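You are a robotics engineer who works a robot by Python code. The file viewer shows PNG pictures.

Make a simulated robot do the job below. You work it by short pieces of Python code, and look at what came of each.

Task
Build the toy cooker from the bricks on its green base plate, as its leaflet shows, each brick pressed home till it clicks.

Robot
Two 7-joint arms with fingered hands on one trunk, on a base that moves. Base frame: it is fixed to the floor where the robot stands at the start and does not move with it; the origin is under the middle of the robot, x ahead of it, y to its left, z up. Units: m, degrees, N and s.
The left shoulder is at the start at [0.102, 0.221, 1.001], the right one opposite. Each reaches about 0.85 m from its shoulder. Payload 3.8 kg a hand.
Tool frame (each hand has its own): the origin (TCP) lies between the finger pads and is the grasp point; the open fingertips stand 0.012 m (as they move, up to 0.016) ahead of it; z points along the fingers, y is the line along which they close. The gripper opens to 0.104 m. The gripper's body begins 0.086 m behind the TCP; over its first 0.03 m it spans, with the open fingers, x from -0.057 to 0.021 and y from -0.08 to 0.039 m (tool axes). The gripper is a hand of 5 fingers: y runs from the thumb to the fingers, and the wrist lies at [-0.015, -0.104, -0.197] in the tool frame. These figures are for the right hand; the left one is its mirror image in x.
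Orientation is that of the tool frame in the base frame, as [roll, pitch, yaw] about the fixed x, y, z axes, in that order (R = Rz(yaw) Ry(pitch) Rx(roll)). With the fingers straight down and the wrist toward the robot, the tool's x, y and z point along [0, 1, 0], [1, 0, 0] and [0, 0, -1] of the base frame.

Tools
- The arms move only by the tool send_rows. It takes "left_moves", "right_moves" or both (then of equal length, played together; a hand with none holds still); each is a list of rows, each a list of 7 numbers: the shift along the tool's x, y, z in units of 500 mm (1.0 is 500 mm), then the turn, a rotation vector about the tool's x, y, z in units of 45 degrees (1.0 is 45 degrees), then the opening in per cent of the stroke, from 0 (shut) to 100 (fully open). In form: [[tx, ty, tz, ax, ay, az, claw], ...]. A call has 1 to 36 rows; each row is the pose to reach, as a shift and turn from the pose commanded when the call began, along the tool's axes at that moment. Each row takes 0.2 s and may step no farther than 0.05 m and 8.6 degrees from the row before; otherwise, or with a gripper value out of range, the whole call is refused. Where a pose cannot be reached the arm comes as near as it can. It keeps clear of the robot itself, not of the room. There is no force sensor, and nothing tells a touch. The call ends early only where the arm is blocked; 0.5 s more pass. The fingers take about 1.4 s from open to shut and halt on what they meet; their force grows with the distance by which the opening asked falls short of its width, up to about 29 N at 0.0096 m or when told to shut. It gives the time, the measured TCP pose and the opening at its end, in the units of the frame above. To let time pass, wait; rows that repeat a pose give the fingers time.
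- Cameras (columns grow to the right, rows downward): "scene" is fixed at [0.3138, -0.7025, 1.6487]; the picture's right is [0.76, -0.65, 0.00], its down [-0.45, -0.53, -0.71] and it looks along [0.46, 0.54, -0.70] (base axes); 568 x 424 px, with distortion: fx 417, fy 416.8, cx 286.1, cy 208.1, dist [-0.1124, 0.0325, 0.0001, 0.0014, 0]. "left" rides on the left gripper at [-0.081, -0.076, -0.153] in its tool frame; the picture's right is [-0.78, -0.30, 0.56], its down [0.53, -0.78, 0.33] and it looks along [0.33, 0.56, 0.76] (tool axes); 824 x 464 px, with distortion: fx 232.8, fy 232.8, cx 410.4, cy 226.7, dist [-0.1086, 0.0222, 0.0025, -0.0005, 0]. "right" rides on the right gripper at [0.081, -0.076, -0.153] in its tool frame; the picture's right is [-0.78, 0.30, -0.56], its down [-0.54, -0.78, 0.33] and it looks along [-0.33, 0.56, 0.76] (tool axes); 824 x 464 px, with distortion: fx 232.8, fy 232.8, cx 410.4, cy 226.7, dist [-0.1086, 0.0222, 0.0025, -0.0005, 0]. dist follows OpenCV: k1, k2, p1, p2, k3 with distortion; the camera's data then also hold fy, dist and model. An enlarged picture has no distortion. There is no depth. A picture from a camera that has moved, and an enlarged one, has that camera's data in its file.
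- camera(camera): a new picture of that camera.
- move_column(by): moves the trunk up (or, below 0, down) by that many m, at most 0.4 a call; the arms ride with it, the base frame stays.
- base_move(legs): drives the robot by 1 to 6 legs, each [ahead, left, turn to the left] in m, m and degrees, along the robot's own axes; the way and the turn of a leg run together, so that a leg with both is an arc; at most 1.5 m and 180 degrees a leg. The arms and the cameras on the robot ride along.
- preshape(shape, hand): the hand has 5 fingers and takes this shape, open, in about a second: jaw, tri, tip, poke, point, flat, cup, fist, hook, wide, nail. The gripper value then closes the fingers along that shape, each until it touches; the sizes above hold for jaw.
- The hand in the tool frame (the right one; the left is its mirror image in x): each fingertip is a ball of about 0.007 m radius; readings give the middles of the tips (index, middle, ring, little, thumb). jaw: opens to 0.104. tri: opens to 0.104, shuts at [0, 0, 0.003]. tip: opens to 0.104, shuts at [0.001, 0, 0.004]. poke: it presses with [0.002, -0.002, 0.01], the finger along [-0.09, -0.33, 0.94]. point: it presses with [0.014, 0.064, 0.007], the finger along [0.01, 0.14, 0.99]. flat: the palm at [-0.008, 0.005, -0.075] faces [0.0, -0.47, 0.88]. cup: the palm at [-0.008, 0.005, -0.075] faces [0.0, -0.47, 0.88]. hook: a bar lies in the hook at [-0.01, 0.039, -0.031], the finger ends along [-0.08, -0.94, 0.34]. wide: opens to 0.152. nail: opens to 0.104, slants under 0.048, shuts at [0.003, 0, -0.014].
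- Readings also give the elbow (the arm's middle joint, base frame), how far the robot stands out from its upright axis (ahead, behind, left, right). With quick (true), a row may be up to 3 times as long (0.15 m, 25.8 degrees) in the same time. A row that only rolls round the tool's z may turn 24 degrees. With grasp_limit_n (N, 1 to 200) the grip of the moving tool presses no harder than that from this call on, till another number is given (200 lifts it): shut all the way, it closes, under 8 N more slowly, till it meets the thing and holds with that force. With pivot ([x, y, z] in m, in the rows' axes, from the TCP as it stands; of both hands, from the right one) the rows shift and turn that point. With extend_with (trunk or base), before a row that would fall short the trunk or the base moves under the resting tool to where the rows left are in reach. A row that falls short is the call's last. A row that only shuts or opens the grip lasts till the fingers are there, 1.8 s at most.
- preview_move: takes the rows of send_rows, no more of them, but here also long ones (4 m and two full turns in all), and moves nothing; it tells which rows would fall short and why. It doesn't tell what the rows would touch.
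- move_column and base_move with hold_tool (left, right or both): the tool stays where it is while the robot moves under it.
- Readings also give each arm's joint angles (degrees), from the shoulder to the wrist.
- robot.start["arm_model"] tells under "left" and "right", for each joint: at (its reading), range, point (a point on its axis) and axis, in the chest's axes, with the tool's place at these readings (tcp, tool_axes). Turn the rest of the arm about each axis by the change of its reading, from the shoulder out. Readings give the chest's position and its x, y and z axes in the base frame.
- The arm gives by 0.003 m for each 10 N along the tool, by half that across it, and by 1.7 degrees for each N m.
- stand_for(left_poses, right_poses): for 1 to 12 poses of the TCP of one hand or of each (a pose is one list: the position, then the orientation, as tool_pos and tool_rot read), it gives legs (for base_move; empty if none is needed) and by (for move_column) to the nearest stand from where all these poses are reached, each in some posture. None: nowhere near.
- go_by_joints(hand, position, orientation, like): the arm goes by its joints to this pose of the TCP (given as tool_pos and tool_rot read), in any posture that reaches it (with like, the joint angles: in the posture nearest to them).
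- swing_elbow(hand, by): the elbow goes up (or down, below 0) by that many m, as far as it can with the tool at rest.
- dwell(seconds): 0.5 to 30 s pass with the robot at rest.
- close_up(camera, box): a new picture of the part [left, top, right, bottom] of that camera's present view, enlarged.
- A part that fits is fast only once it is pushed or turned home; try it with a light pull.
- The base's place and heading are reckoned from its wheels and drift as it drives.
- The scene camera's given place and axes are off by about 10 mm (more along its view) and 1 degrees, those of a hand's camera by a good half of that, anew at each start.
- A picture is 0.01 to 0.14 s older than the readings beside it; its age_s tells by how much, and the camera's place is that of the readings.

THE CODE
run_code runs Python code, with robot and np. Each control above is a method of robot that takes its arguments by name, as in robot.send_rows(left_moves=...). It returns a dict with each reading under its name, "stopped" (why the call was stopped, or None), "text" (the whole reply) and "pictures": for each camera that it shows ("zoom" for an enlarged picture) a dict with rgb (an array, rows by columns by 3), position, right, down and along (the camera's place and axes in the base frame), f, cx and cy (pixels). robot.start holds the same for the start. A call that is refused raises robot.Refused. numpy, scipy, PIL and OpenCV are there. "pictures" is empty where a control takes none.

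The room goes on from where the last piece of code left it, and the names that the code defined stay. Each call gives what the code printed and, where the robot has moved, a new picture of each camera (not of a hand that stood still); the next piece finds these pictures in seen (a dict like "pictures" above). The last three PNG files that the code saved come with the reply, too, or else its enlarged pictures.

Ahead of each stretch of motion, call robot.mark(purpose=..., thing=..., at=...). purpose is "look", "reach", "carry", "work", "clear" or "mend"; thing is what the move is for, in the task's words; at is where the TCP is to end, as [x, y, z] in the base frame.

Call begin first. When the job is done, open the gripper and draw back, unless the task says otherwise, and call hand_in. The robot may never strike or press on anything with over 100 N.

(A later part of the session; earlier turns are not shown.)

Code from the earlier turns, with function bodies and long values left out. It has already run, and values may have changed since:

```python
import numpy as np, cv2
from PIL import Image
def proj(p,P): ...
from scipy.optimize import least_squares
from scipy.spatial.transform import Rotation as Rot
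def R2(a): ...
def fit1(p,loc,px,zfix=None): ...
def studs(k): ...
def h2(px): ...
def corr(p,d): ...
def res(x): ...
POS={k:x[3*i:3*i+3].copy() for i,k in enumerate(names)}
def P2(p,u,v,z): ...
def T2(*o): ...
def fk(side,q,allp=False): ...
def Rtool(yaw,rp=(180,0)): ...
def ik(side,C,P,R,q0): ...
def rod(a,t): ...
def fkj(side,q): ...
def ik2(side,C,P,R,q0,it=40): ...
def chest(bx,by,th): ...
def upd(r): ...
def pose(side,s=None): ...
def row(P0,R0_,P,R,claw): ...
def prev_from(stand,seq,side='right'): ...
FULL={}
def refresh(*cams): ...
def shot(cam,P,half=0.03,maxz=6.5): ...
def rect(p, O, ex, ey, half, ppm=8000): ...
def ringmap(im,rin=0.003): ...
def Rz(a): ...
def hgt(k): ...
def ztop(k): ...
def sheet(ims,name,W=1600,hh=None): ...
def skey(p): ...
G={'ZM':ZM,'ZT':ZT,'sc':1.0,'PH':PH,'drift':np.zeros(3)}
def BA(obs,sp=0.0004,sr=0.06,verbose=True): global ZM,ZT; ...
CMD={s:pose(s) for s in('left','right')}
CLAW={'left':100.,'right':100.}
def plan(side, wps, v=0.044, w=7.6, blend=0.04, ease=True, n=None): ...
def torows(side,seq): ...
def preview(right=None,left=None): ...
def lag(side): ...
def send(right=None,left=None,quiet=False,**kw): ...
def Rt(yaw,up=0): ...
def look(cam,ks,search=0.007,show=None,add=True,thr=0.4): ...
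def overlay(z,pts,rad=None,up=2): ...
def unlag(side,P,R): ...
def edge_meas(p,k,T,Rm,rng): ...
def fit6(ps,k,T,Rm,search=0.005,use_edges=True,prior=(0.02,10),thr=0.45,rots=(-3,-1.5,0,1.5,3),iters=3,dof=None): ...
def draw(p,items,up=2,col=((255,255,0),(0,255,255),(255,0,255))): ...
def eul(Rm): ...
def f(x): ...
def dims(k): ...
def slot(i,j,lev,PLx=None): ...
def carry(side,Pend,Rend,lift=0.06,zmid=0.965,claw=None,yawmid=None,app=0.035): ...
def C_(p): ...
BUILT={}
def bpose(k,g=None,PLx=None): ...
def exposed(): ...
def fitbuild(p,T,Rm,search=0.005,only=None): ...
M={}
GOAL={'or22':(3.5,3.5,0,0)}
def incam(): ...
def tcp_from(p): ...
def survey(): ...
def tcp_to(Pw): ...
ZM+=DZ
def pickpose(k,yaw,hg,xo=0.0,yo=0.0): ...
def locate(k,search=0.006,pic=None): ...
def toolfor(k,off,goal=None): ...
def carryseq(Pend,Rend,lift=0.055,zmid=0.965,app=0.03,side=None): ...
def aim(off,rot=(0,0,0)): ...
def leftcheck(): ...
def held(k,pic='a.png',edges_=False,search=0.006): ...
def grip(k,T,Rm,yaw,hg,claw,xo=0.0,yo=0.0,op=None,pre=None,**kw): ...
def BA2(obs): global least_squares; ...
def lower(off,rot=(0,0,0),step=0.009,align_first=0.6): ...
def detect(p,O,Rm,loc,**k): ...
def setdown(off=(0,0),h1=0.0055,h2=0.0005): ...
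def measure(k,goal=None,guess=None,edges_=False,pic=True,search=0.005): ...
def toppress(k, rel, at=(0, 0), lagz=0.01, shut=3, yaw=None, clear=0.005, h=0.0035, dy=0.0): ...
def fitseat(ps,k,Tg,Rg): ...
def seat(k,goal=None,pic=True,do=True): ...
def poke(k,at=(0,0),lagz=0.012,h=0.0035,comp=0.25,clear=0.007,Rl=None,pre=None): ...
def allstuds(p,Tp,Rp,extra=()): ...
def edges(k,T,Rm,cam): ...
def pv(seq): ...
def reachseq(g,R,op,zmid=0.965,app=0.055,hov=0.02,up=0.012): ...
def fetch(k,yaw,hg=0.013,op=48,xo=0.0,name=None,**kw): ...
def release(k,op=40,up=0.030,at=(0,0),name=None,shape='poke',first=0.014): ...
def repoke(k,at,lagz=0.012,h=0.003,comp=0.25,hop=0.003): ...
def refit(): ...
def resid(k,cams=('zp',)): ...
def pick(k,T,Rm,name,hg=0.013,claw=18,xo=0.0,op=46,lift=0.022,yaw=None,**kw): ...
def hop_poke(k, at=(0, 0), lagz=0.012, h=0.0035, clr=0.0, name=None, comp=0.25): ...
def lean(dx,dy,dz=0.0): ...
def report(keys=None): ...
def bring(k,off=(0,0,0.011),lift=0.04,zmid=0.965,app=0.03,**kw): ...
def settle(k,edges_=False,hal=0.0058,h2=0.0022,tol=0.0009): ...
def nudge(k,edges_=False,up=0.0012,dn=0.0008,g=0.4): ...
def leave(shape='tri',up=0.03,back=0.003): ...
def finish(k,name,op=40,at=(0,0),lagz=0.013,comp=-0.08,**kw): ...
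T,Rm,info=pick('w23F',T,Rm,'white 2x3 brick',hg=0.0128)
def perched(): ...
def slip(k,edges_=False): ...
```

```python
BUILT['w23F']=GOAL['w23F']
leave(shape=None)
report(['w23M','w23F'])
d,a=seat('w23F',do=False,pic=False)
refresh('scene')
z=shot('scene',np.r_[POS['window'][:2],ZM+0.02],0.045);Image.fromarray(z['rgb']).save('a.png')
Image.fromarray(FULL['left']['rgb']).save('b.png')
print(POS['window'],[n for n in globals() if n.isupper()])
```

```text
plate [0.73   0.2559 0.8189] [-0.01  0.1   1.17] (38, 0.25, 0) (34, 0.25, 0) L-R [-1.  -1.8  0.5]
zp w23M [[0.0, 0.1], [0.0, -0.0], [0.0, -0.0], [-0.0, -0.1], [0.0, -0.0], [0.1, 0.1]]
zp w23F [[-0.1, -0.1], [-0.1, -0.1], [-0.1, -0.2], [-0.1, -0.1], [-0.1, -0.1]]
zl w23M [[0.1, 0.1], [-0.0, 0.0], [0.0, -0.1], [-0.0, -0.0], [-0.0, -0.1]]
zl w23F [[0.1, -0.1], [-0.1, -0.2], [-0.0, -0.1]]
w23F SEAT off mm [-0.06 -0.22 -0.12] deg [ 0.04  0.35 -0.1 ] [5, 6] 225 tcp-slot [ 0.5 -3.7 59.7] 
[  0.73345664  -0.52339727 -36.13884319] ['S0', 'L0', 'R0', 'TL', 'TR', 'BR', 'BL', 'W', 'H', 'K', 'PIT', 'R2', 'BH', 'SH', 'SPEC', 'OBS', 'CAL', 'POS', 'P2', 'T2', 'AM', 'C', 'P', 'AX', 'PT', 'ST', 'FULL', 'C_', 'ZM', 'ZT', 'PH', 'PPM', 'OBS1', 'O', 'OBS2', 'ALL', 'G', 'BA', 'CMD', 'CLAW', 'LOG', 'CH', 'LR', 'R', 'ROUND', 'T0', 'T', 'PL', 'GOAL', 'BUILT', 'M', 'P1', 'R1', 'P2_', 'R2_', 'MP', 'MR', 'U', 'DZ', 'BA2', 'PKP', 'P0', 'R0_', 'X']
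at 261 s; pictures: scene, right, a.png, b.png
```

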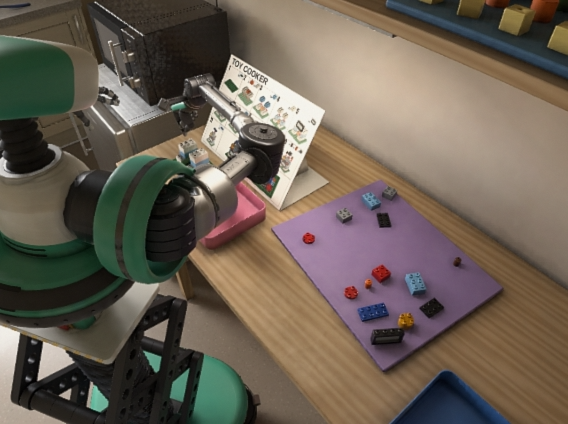

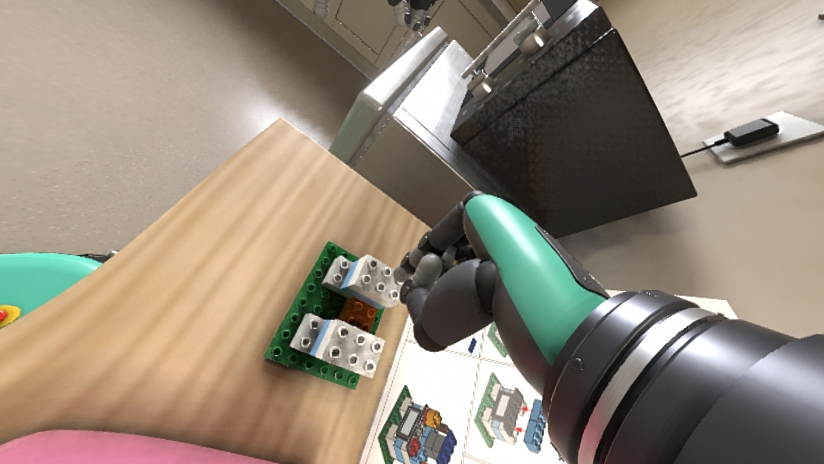

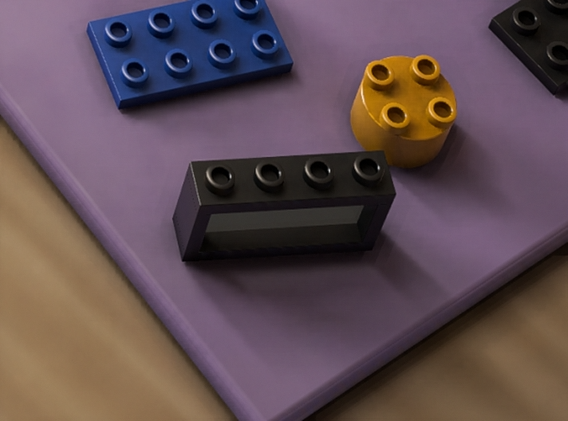

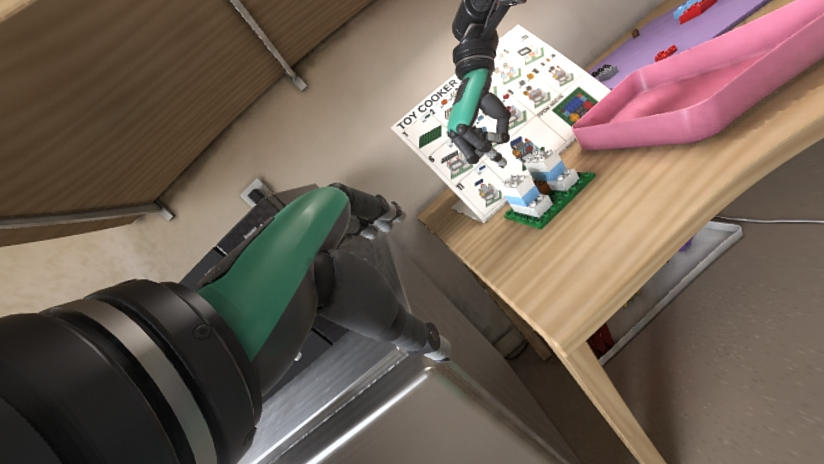

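```python
g,R=pickpose('window',144,0.031)
seq=reachseq(g,R,34,hov=0.028,app=0.06)
print(len(seq),preview(right=seq+[(g,R,34)]))
```

```text
22 every row is in reach
right fingertips at the last pose, as now bent (base frame): [[0.734, -0.522, 0.859], [0.74, -0.531, 0.909], [0.751, -0.544, 0.917], [0.76, -0.552, 0.923], [0.728, -0.523, 0.903]]
at 261 s; pictures: scene
```

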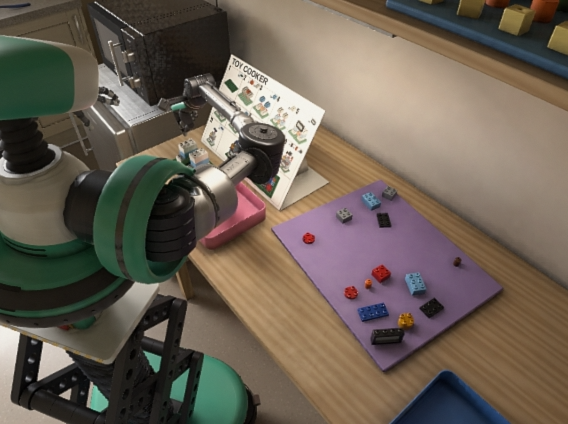

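```python
robot.mark(purpose='reach',thing='window brick',at=g.tolist())
upd(robot.preshape(shape='tip',hand='right'));CLAW['right']=100.
seq=reachseq(g,R,34,hov=0.028,app=0.06);pv(seq)
r=send(right=seq);print(r['right_fingertips'])
leftcheck()
T,Rm=locate('window',pic='a.png')
```

```text
right t 266.3 pos [0.7346, -0.5235, 0.8879] [179.9, 0.2, 144.3] w 0.0355 lag [ 1.1 -0.1 -3. ] [-0.04 -0.22  0.3 ] q [99, 141, -106, 98, 123, -62, -76] elb [ 0.37 -0.54  1.17]
[[0.0007, 0.0249, 0.0041], [-0.0087, -0.0037, -0.0465], [-0.0247, -0.0071, -0.0548], [-0.0373, -0.0081, -0.0619], [0.0003, -0.0261, 0.0021]]
plate by left cam [0.7287 0.2541 0.8197] [-0.11 -0.1   1.13] (34, 0.21, 0)
window at [ 0.7342 -0.5244  0.8319] [ 0.000e+00 -1.000e-02 -3.616e+01] vs [  0.7335  -0.5234 -36.1388] [4] 0.05 tcp-cmd [ 2.6 -1.7 -2.4]
at 266 s; pictures: scene, right, a.png
```

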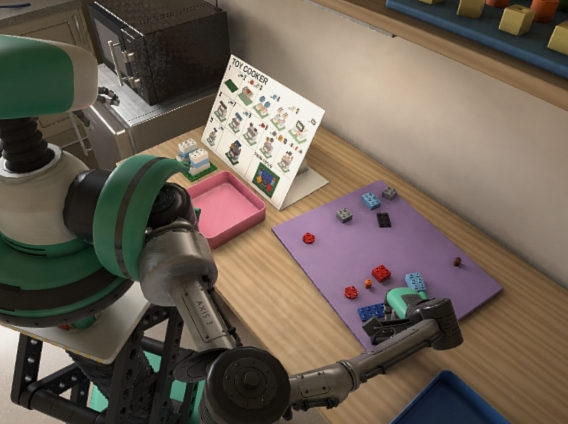

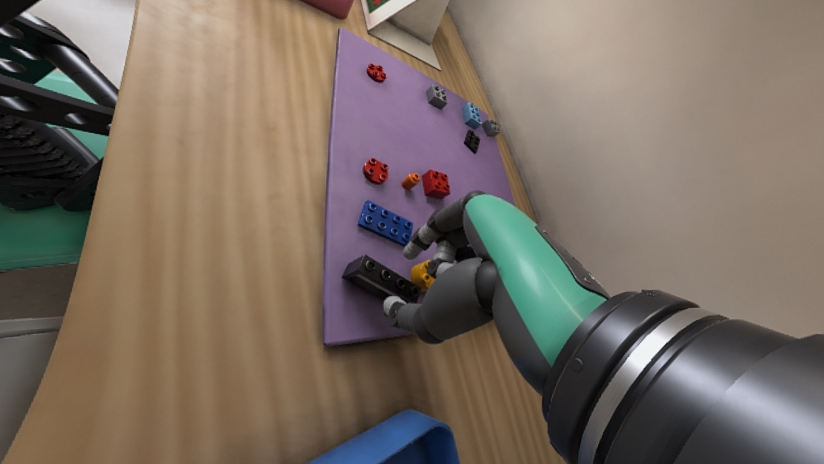

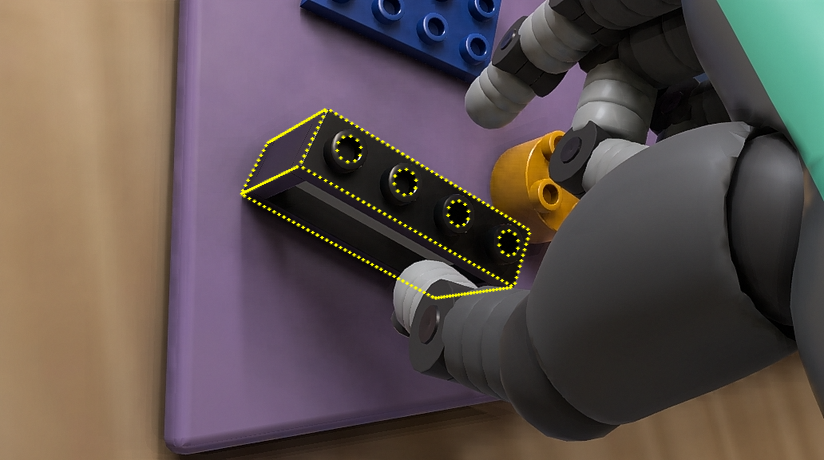

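```python
GOAL['window']=(3.5,1,1,-90)
grip('window',T,Rm,eul(Rm)[2]+180,0.030,6,op=32,grasp_limit_n=10)
```

```text
right t 268.5 pos [0.7322, -0.5225, 0.8627] [-179.9, 0.1, 144.1] w 0.0088 lag [ 0.6  0.2 -1.7] [-0.16 -0.08  0.31] q [101, 140, -111, 97, 122, -60, -78] elb [ 0.38 -0.54  1.16]
[[0.0022, 0.006, 0.0019], [-0.0088, -0.003, -0.0541], [-0.0251, -0.006, -0.0607], [-0.0355, -0.0063, -0.0677], [-0.0002, -0.0069, 0.0009]]
window gripped [ 0.733  -0.5247  0.8349] [  1.14  -0.06 -37.63] inhand [ 0.4 -0.7 27.5] [] None
at 269 s; pictures: scene, right, b.png
```

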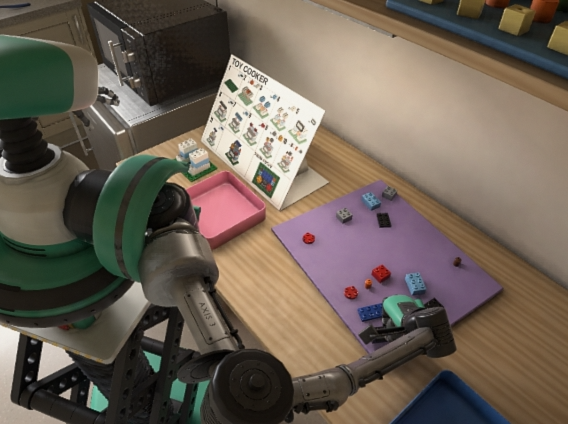

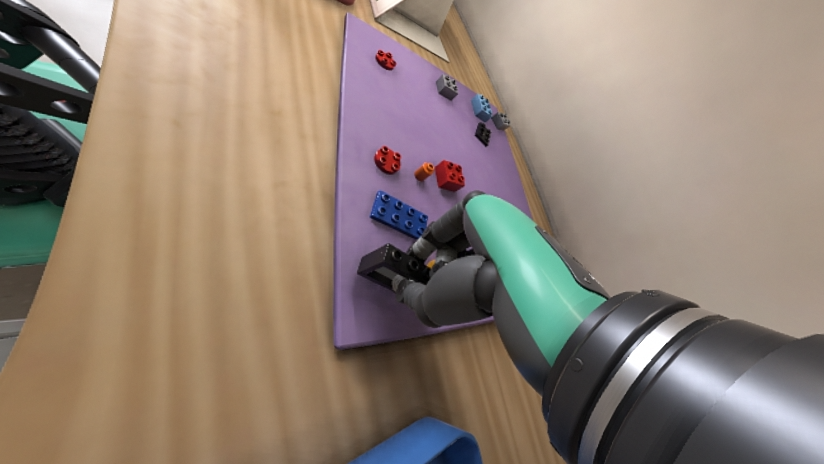

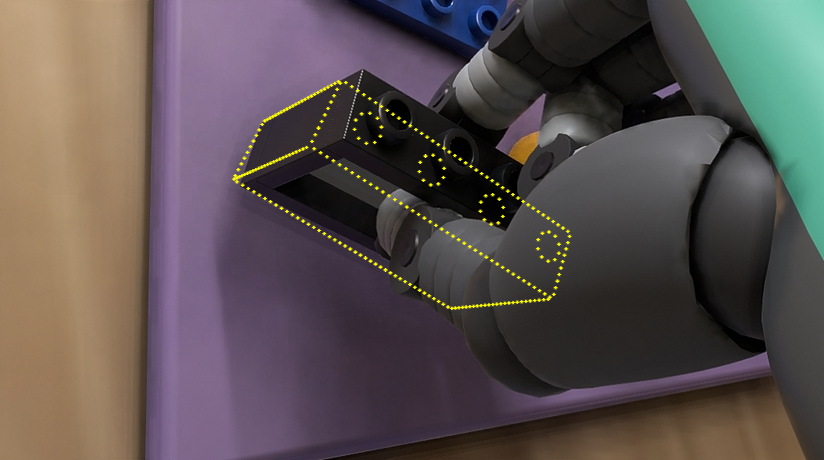

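```python
refresh('right','scene');zb=shot('right',T+[0,0,0.03],0.04)
im=np.clip(255*(zb['rgb']/255.)**0.55,0,255).astype(np.uint8)
Image.fromarray(im).resize((im.shape[1]*2,im.shape[0]*2),Image.BICUBIC).save('a.png');print(im.shape)
zs=shot('scene',T+[0,0,0.03],0.04);Image.fromarray(np.clip(255*(zs['rgb']/255.)**0.6,0,255).astype(np.uint8)).save('b.png')
```

```text
(460, 824, 3)
at 269 s; pictures: a.png, b.png
```

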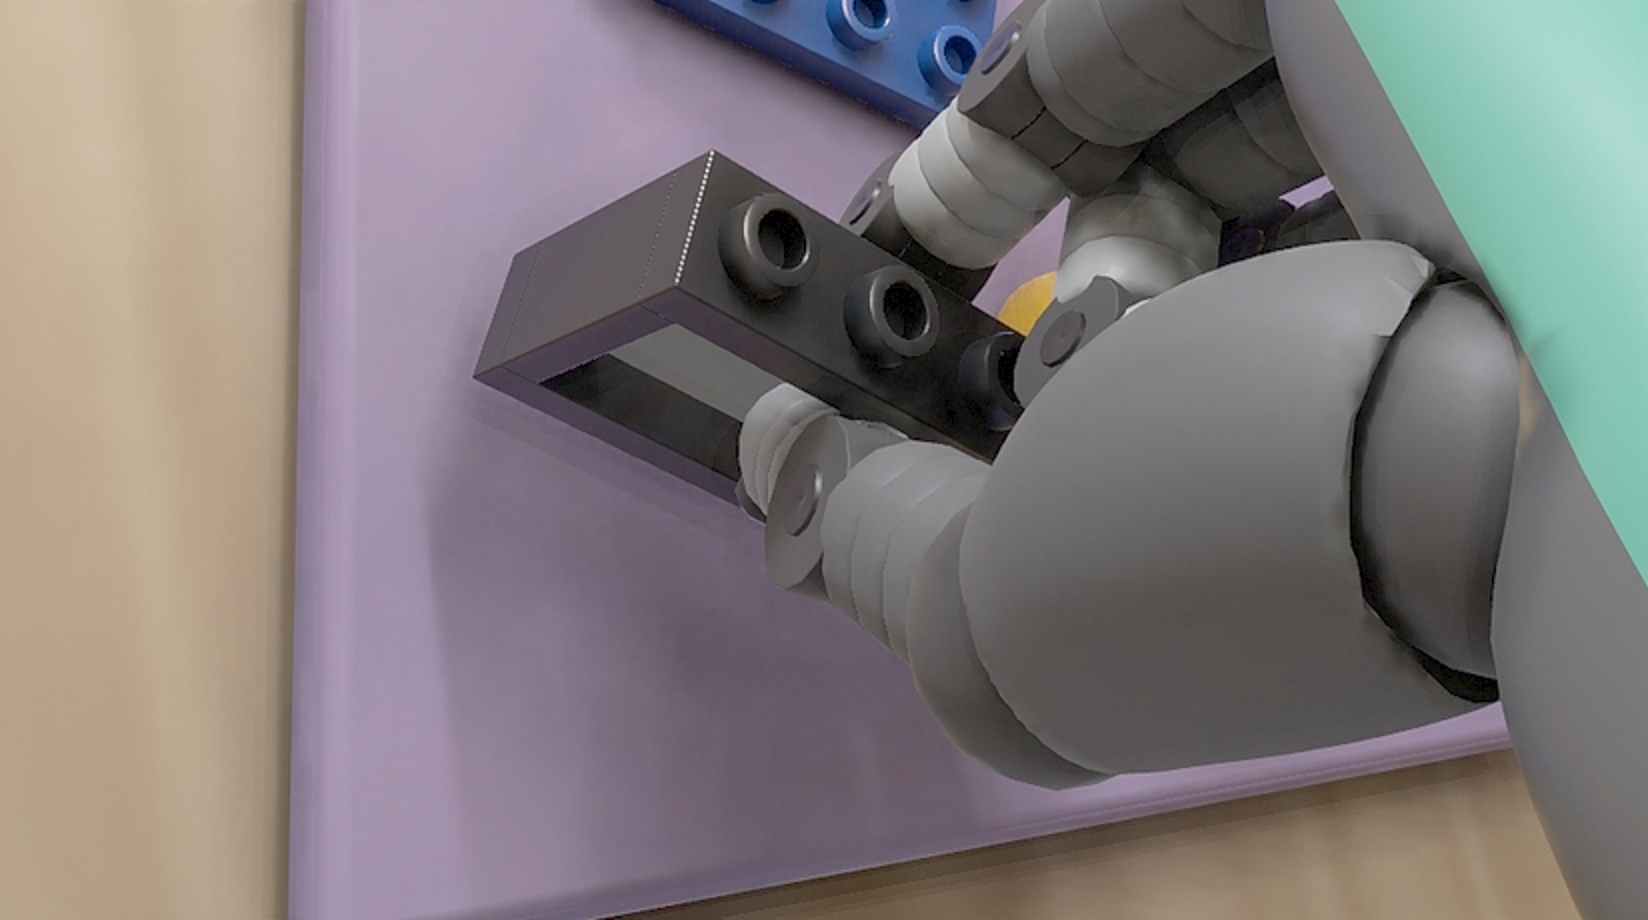

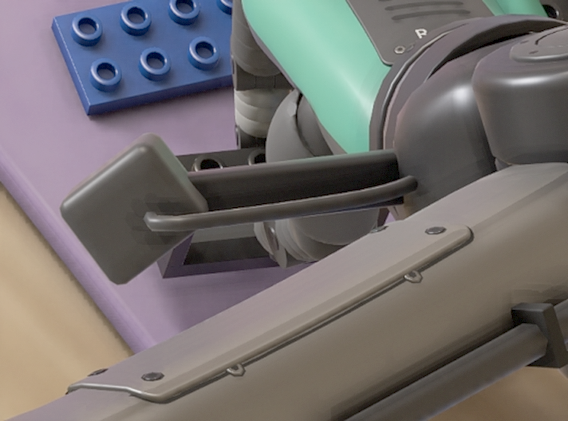

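```python
def pnp(obs,T,Rm):
    def f(x):
        Rx=Rot.from_rotvec(x[3:]).as_matrix()@Rm;return np.concatenate([(proj(C_(p),np.array(L)*1e-3@Rx.T+T+x[:3])-np.array(uv)).ravel() for p,L,uv in obs])
    s=least_squares(f,np.zeros(6),x_scale=np.r_[[1e-3]*3,[.02]*3]);print('pnp rms',np.sqrt(np.mean(s.fun**2)).round(2))
    return T+s.x[:3],Rot.from_rotvec(s.x[3:]).as_matrix()@Rm
print(dims('window'),G['sc'])
hx,hy=dims('window')[0]*500,dims('window')[1]*500
L=[(-hx,hy,38.4),(-hx,-hy,38.4),(-hx,hy,0),(-hx,-hy,0),(-24,0,42.5),(-8,0,42.5)]
uv=(np.array([(713,151),(678,286),(516,256),(474,377),(781,240),(905,310)])+.5)/2-.5
Tw,Rw=pnp([(zb,L,uv)],T,Rm);print(Tw,eul(Rw))
Tw,Rw,info=fit6([zb],'window',Tw,Rw,search=0.001,rots=(0,),thr=0.3);print(Tw,eul(Rw),info)
P,R=tcp_from(zb);M['inh']=(R.T@(Tw-P),R.T@Rw);print(M['inh'][0]*1e3,eul(M['inh'][1]))
Image.fromarray(draw(dict(zb,rgb=im),[('window',Tw,Rw)],2)).save('a.png')
```

```text
(0.0633, 0.015300000000000001, 0.0384) 0.9998275223547778
pnp rms 0.39
[ 0.73236794 -0.52367562  0.83955753] [ -4.9    4.66 -31.07]
[ 0.73114542 -0.52394778  0.84079317] [ -5.21   4.91 -31.5 ] {'ns': [2], 'rs': 0.35, 'ne': 140, 'sd': [0.13, 0.07, 0.31, 0.08, 0.17, 0.11]}
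[ 2.32547837 -1.2351128  21.59383569] [174.91  -5.05 175.57]
at 269 s; pictures: a.png
```

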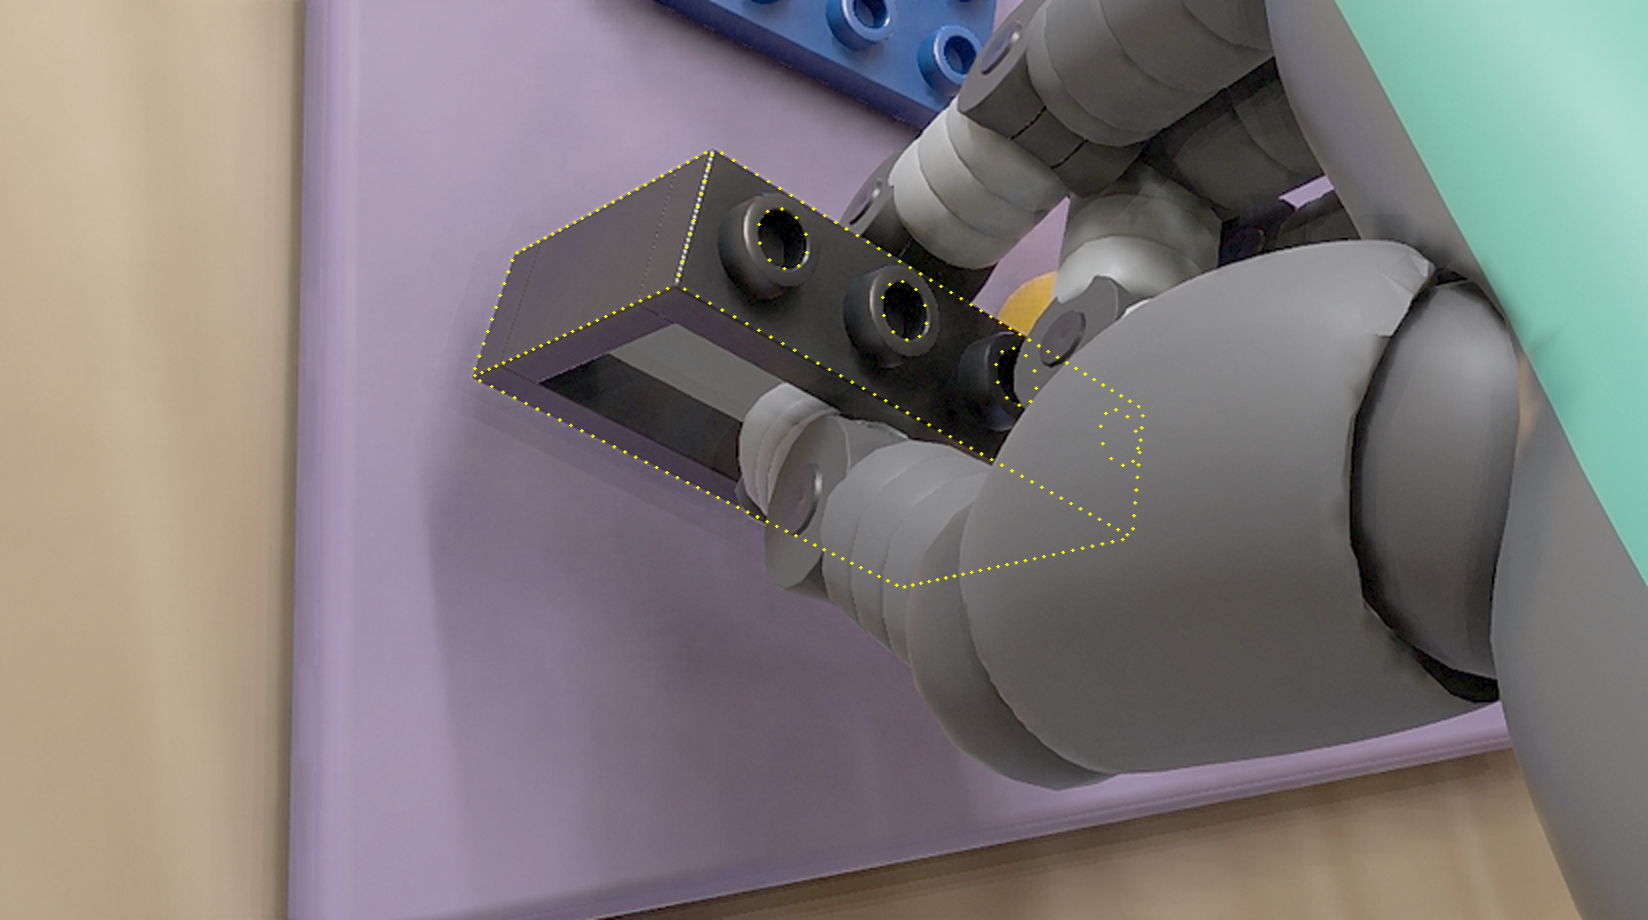

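```python
def gam(p,g=0.6):
    q={k:v for k,v in p.items() if k not in('lg',)};q['rgb']=np.clip(255*(p['rgb']/255.)**g,0,255).astype(np.uint8);return q
def heldw(k='window',search=0.003):
    refresh('right');P,R=tcp_from(FULL['right']);T,Rm=P+R@M['inh'][0],R@M['inh'][1]
    zb=gam(shot('right',T+Rm[:,2]*hgt(k)*.7,max(dims(k)[:2])/2+0.008))
    for it in range(3): T,Rm,info=fit6([zb],k,T,Rm,use_edges=True,search=search if it==0 else 0.001,thr=0.3,rots=(0,))
    M['tcp']=(P,R);M['inh']=(R.T@(T-P),R.T@Rm);print(k,'held',np.round(T,4),eul(Rm),'inhand',np.round(M['inh'][0]*1e3,1),eul(M['inh'][1]),info)
    Image.fromarray(draw(zb,[(k,T,Rm)],1)).save('a.png');return T,Rm,info
P0,R0_=CMD['right']
robot.mark(purpose='carry',thing='window brick',at=(slot(3.5,1,1)+[0,0,0.025]).tolist())
send(right=[(P0+[0,0,0.008],R0_,6),(P0+[0,0,0.024],R0_,6)])
T,Rm,info=heldw()
Ph,Rh=toolfor('window',[-0.008,0,0.025]);print(Ph,eul(Rh))
seq=carryseq(Ph,Rh,lift=0.03,app=0.04)[1:];print(len(seq),preview(right=seq))
```

```text
right t 269.4 pos [0.7332, -0.5221, 0.8883] [180.0, 0.2, 144.1] w 0.007 lag [ 1.6  0.6 -0.1] [-0.13 -0.22  0.31] q [99, 141, -106, 99, 122, -62, -76] elb [ 0.38 -0.54  1.17]
window held [ 0.7292 -0.5223  0.8657] [ -4.69   4.52 -30.94] inhand [ 2.5 -1.6 21.6] [175.37  -4.64 175.08] {'ns': [3], 'rs': 0.67, 'ne': 137, 'sd': [0.12, 0.07, 0.26, 0.08, 0.16, 0.11]}
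[0.69759497 0.25446062 0.89198778] [174.98   4.21  85.88]
22 every row is in reach
right fingertips at the last pose, as now bent (base frame): [[0.705, 0.255, 0.888], [0.691, 0.251, 0.949], [0.687, 0.235, 0.958], [0.685, 0.223, 0.964], [0.69, 0.254, 0.888]]
at 269 s; pictures: scene, right, a.png
```

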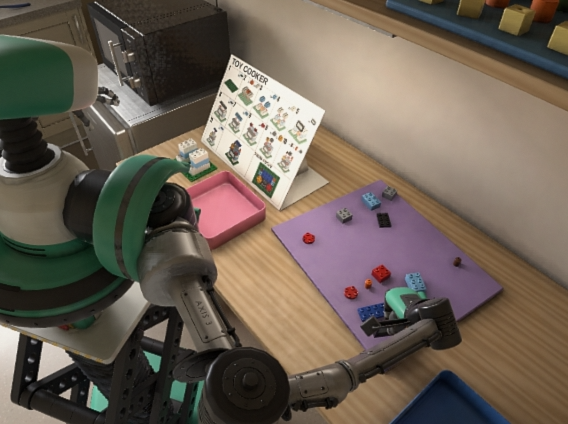

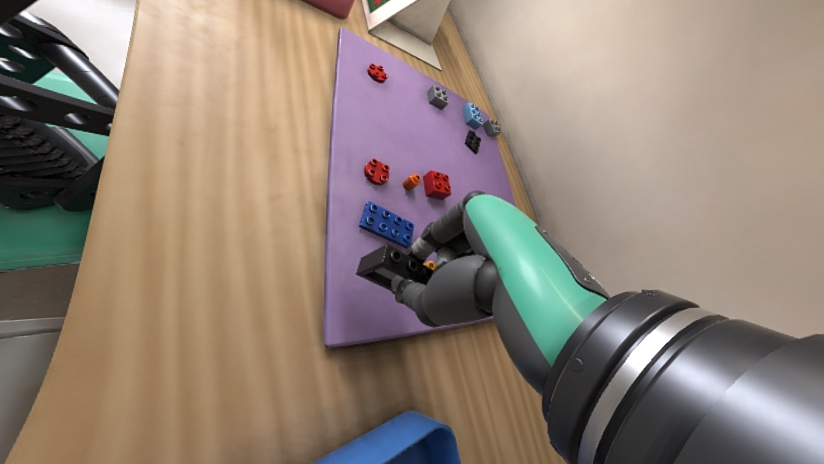

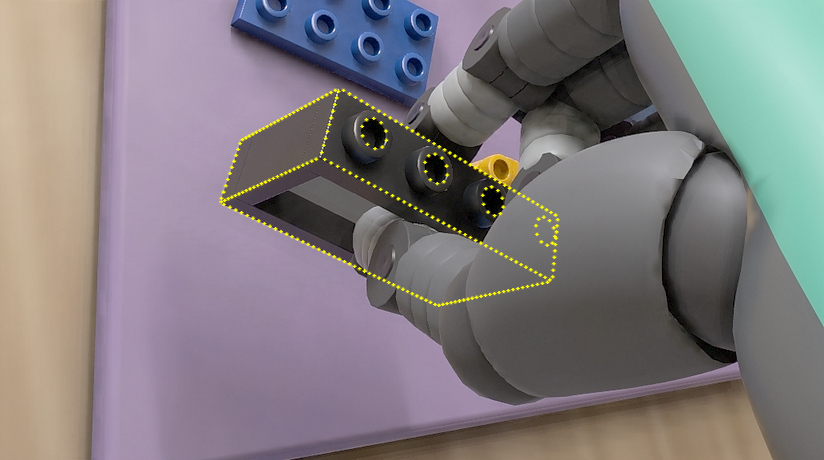

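```python
print(FULL['left']['position'])
pv(seq);send(right=seq)
def measw(k='window',search=0.003,pic=True,thr=0.3):
    s=survey();P,R=M['tcp'];T,Rm=P+R@M['inh'][0],R@M['inh'][1]
    hb=max(dims(k)[:2])/2+0.008;Rp=M['Rp']
    zb=gam(shot('right',T+Rm[:,2]*hgt(k)*.6,hb));zl=gam(shot('left',T+Rm[:,2]*hgt(k)*.5,max(hb,0.035)));zl['fix']=M['zl']['fix']
    for it in range(2): T,Rm,info=fit6([zb],k,T,Rm,use_edges=True,search=search if it==0 else 0.001,thr=thr,rots=(0,))
    for it in range(3): T,Rm,info=fit6([zb,zl],k,T,Rm,use_edges=True,search=0.0015 if it==0 else 0.0008,thr=thr,rots=(0,))
    Tg,Rg=bpose(k,GOAL[k],(M['Tp'],Rp));d=Rp.T@(T-Tg);a=np.degrees(Rot.from_matrix(Rp.T@Rm@Rg.T@Rp).as_rotvec())
    M.update(inh=(R.T@(T-P),R.T@Rm),T=T,Rm=Rm,Tg=Tg,Rg=Rg,d=d,a=a,zb=zb,zl2=zl,k=k,info=info)
    print(k,'off mm',np.round(d*1e3,2),'deg',np.round(a,2),'| inhand',np.round(M['inh'][0]*1e3,1),info['ns'],info['rs'],info['ne'],'|',s)
    if pic: sheet([draw(zb,[(k,T,Rm)],1),draw(zl,[(k,T,Rm)],1)],'a.png',W=1700)
    return d,a
d,a=measw()
```

```text
[0.395  0.4593 1.0451]
right t 274.3 pos [0.6984, 0.2545, 0.8905] [174.9, 4.1, 86.0] w 0.0006 lag [ 0.8  0.  -1.5] [ 0.1  -0.09  0.13] q [82, -4, -91, 68, 38, -102, 106] elb [ 0.64 -0.06  1.12]
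window off mm [-7.01  1.83 21.53] deg [ 3.71 -0.01  0.44] | inhand [ 3.1 -1.8 22.5] [2, 2] 0.8 239 | plate [0.73   0.2559 0.8202] [ 0.24 -0.08  1.17] (22, 0.2, 0) (24, 0.22, 0) L-R [-1.1 -2.  -0.6]
at 274 s; pictures: scene, right, a.png
```

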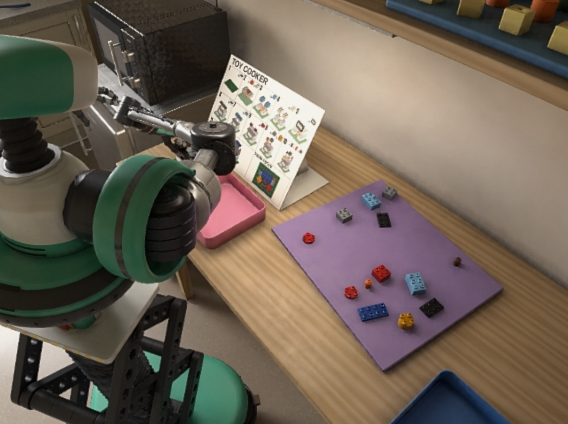

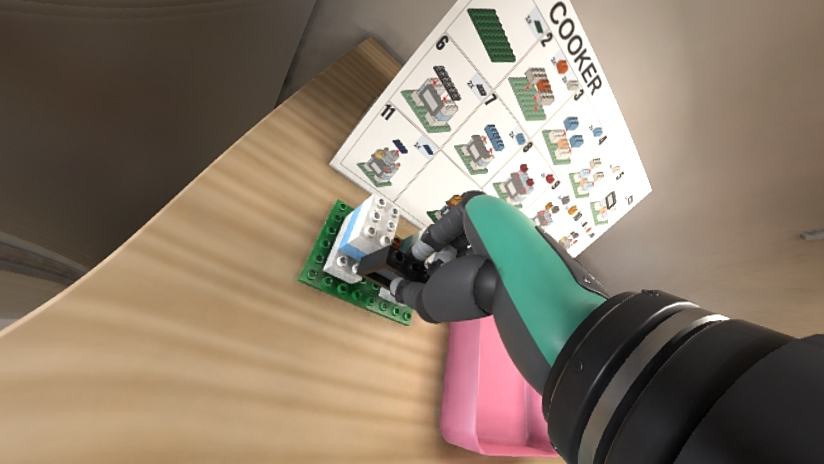

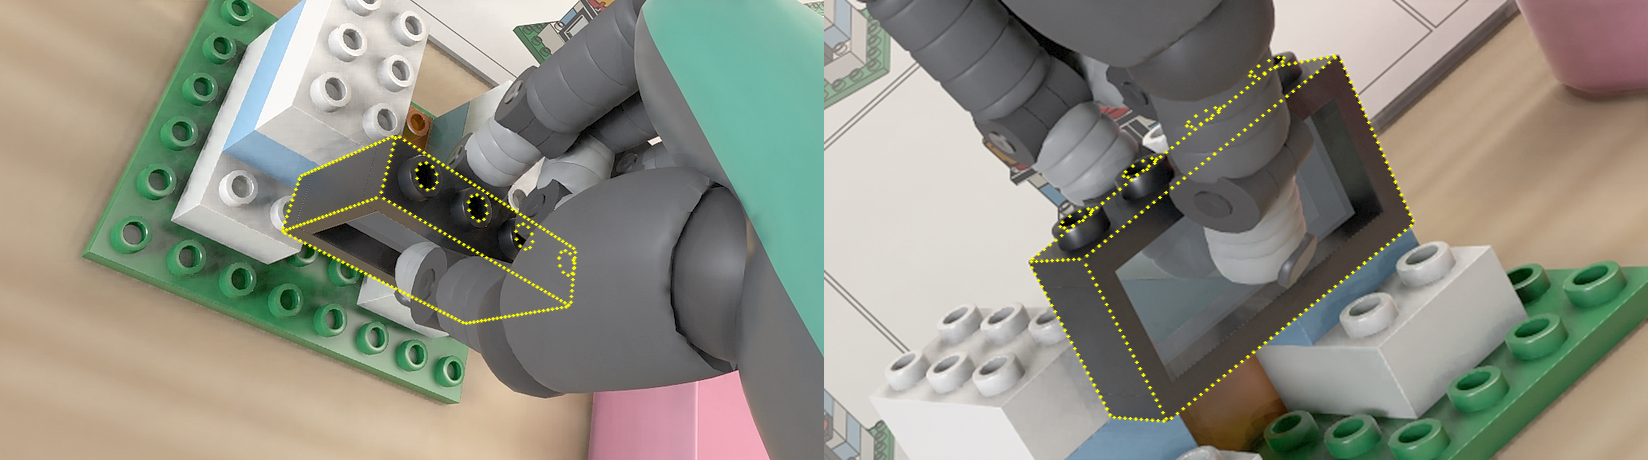

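```python
lower([-0.002,0.001,0.008],rot=(2.7,0,0))
d,a=measw()
```

```text
right t 275.4 pos [0.7049, 0.2528, 0.8762] [175.2, 5.3, 85.6] w 0.0016 lag [ 2.3 -1.4 -2.3] [-0.06  0.3   0.14] q [81, -5, -92, 65, 38, -101, 105] elb [ 0.64 -0.06  1.11]
window off mm [-0.56  0.5   8.87] deg [ 3.12 -0.32 -0.6 ] | inhand [ 3.4 -0.9 22.2] [2, 2] 0.67 213 | plate [0.73   0.2553 0.8191] [ 0.13 -0.07  1.19] (22, 0.19, 1) (24, 0.32, 0) L-R [-1.3 -1.2  0.6]
at 275 s; pictures: scene, right, a.png
```

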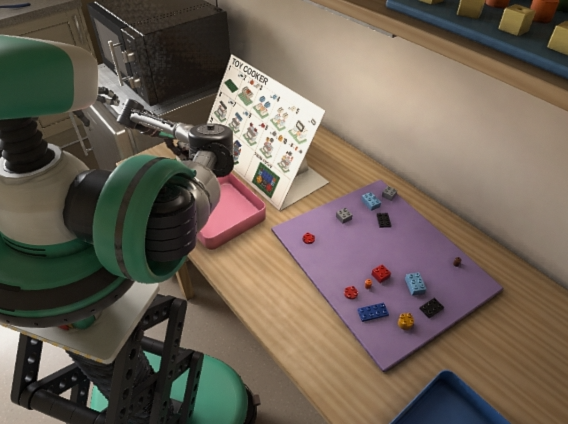

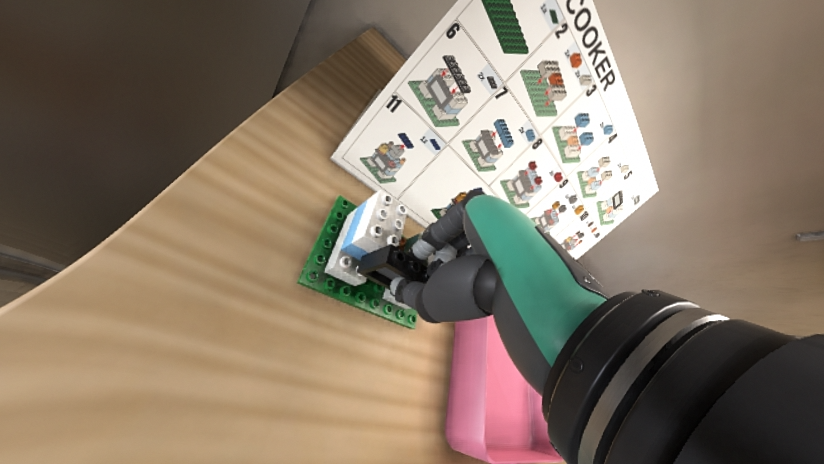

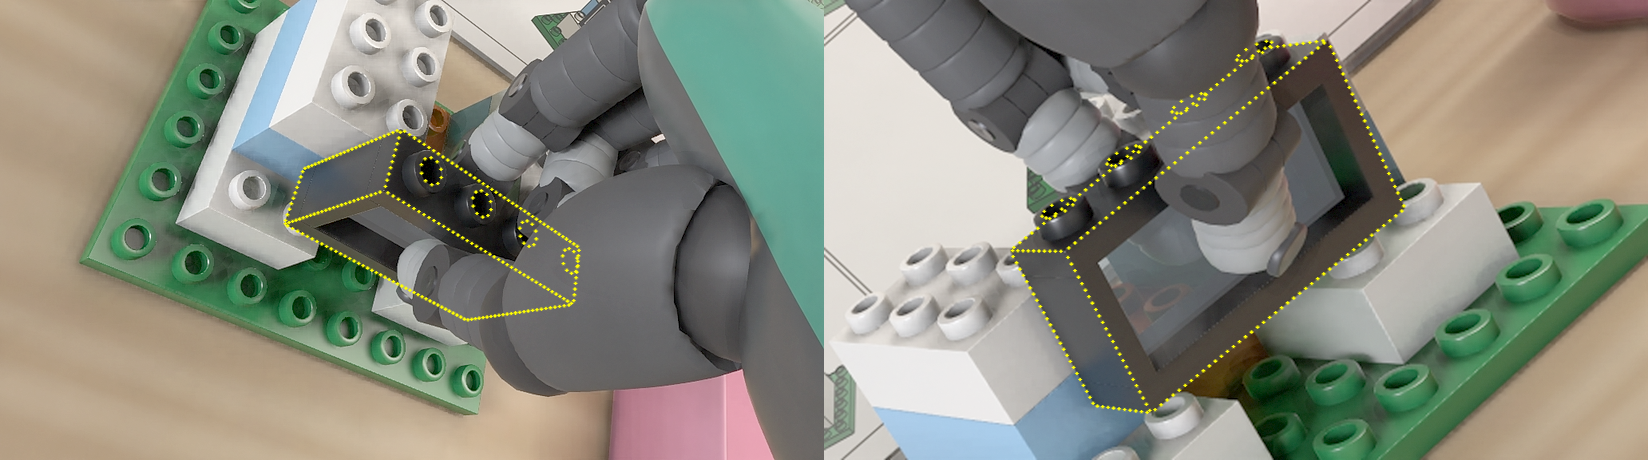

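```python
c=CLAW['right'];P1,R1=aim([-0.0003,0.0002,0.006],rot=(0.6,0,0));send(right=[(P1,R1,c)]);d,a=measw(pic=False)
if np.linalg.norm(d[:2])<0.0016:
    P1,R1=aim([-0.0001,np.radians(a[0])*0.02,0.005],rot=a*[1,.6,.6]);P2_,R2_=aim([-0.0001,np.radians(a[0])*0.02,0.002],rot=a*[1,.6,.6])
    send(right=[(P1,R1,c),(P2_,R2_,c)]);d,a=measw()
```

```text
right t 276.1 pos [0.7045, 0.2552, 0.8737] [174.9, 7.9, 86.0] w 0.0016 lag [ 1.5  0.3 -2. ] [-0.15 -0.07 -0.03] q [81, -7, -92, 62, 38, -101, 103] elb [ 0.63 -0.05  1.11]
window off mm [-0.37  0.82  5.95] deg [ 0.62 -0.35 -0.12] | inhand [ 3.5 -0.9 22.3] [2, 2] 0.77 213 | plate [0.7289 0.2558 0.82  ] [ 0.03 -0.04  1.18] (20, 0.19, 0) (24, 0.23, 0) L-R [ 0.3 -2.  -0.3]
right t 276.8 pos [0.704, 0.2543, 0.8694] [174.9, 7.9, 86.0] w 0.0016 lag [ 0.7  0.  -2.3] [-0.14 -0.21 -0.08] q [80, -7, -92, 61, 38, -101, 103] elb [ 0.63 -0.05  1.11]
window off mm [ 0.19 -0.08  3.22] deg [ 0.04 -1.48  0.19] | inhand [ 3.  -0.3 20.7] [2, 2] 0.69 216 | plate [0.7304 0.2543 0.8197] [ 0.06 -0.1   1.09] (20, 0.15, 0) (24, 0.38, 0) L-R [-1.6 -0.3  0. ]
at 277 s; pictures: scene, right, a.png
```

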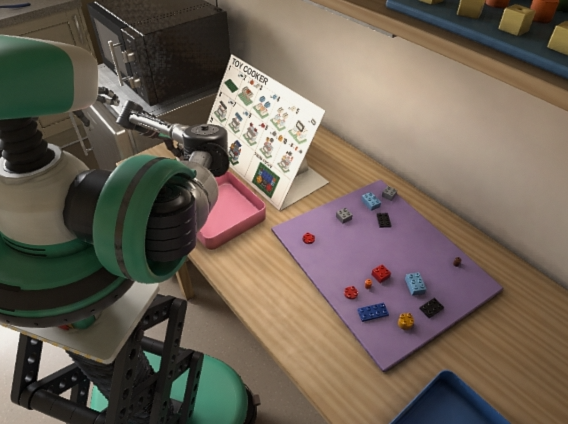

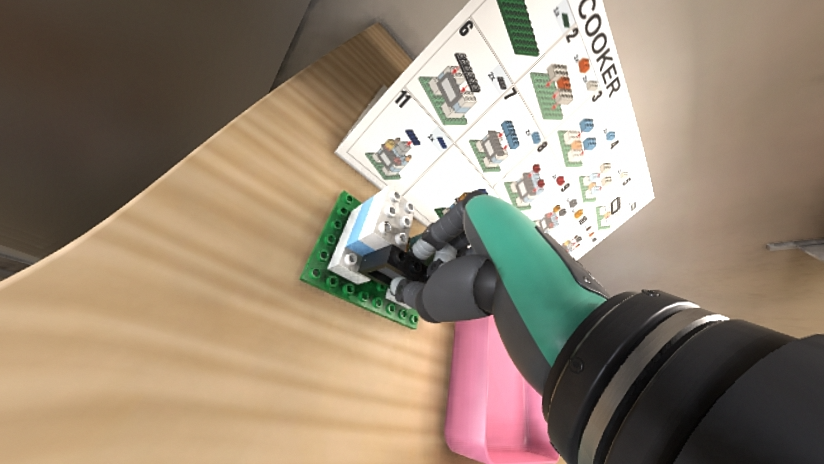

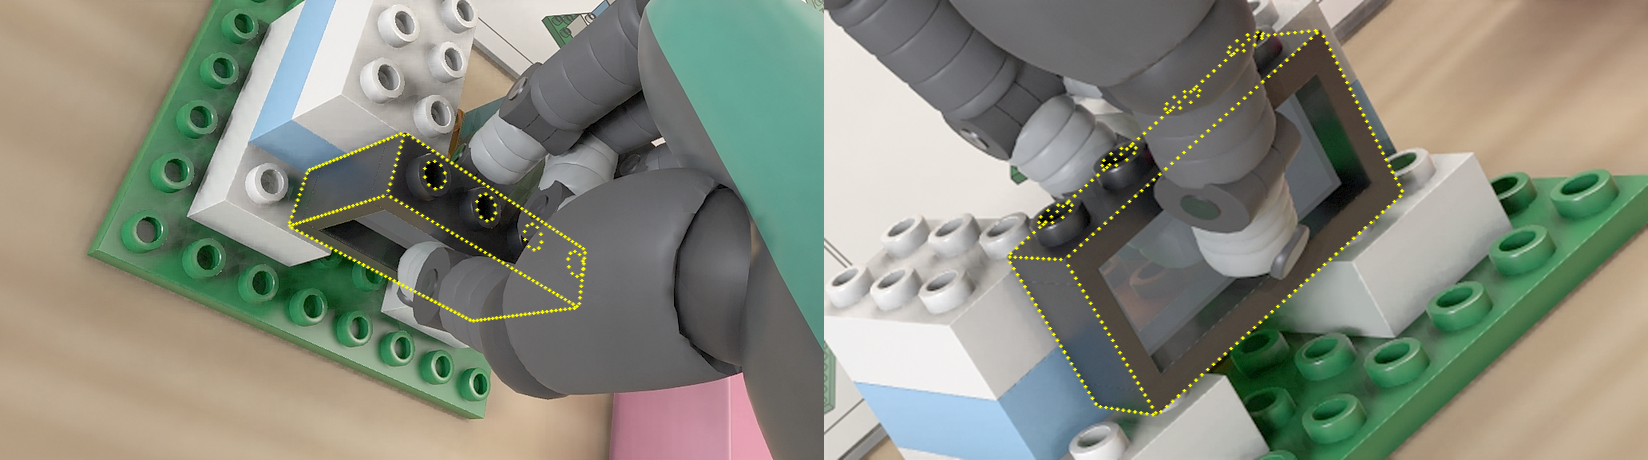

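```python
robot.mark(purpose='work',thing='window brick',at=(M['tcp'][0]-[0,0,0.008]).tolist())
Pc,Rc=CMD['right'];c=CLAW['right']
r=send(right=[(Pc+[0.0003,0,-0.004],Rc,c),(Pc+[0.0003,0,-0.009],Rc,c)]);print(r['right_fingertips'])
d,a=measw()
```

```text
right t 277.6 pos [0.7044, 0.2544, 0.8635] [174.9, 7.6, 86.0] w 0.0053 lag [0.8 0.1 0.8] [ 0.16 -0.23 -0.08] q [80, -7, -93, 61, 38, -100, 103] elb [ 0.63 -0.05  1.1 ]
[[0.0009, 0.0098, 0.0041], [-0.0095, -0.004, -0.0493], [-0.0257, -0.0062, -0.056], [-0.0374, -0.0085, -0.0618], [-0.0006, -0.0095, 0.003]]
window off mm [ 0.25 -0.07  0.27] deg [ 1.18 -0.89  0.3 ] | inhand [ 2.6 -0.5 17.3] [2, 2] 0.77 201 | plate [0.7296 0.2553 0.8209] [ 0.11 -0.03  1.14] (19, 0.18, 0) (22, 0.32, 0) L-R [-1.  -1.3 -1.2]
at 278 s; pictures: scene, right, a.png
```

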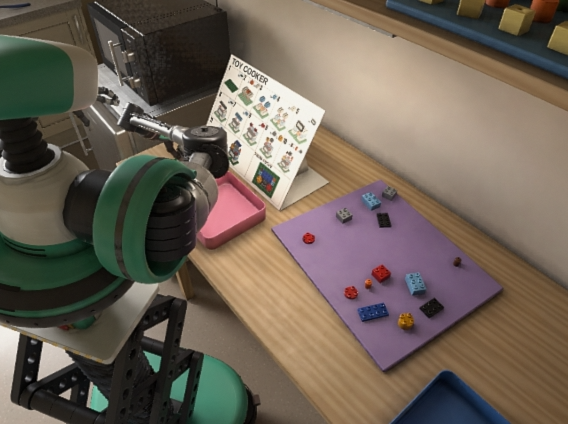

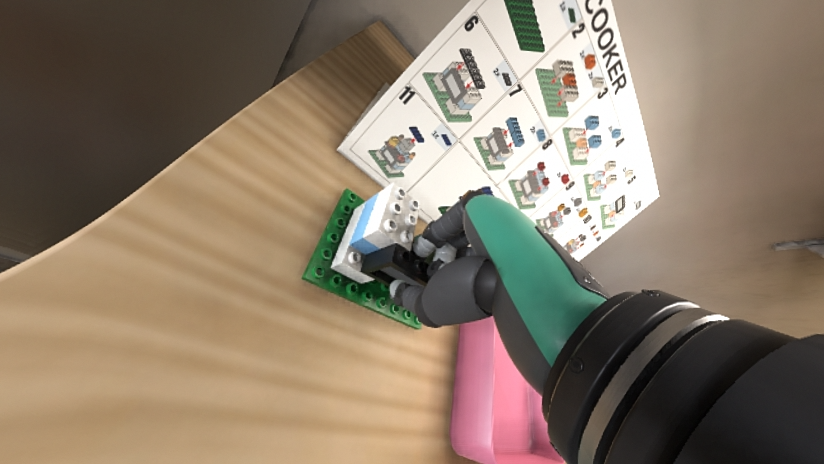

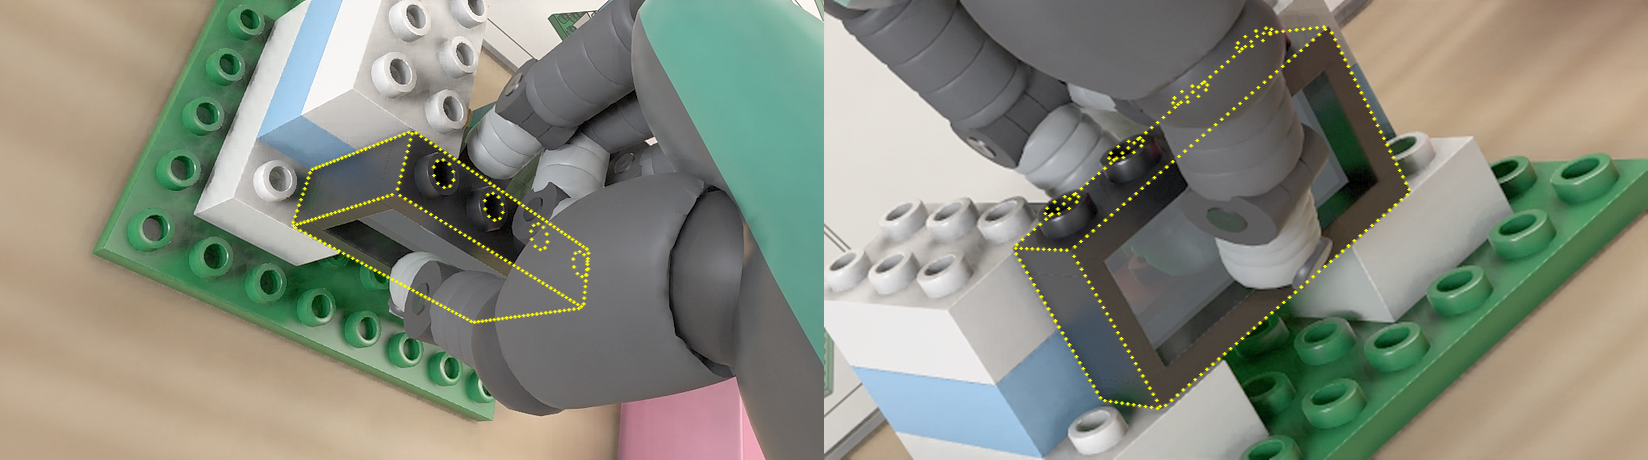

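```python
Pc,Rc=CMD['right'];c=CLAW['right']
r=send(right=[(Pc+[0.0002,0.001,-0.0028],Rc,c)],grasp_limit_n=18);print(r['right_fingertips'])
d,a=measw()
```

```text
right t 278.5 pos [0.7043, 0.2554, 0.8627] [174.7, 7.7, 86.0] w 0.0067 lag [0.5 0.1 2.8] [ 0.04 -0.42 -0.05] q [80, -7, -93, 60, 37, -100, 103] elb [ 0.62 -0.05  1.1 ]
[[0.0013, 0.0101, 0.004], [-0.0084, -0.0031, -0.0478], [-0.025, -0.0072, -0.0556], [-0.0363, -0.0086, -0.0623], [0.0005, -0.0111, 0.0028]]
window off mm [ 0.14 -0.07 -0.24] deg [0.18 0.23 0.21] | inhand [ 1.8 -0.6 17.3] [2, 2] 0.72 208 | plate [0.7301 0.2557 0.8196] [0.02 0.04 1.13] (19, 0.17, 0) (22, 0.29, 0) L-R [-1.3 -1.   0.4]
at 278 s; pictures: scene, a.png
```

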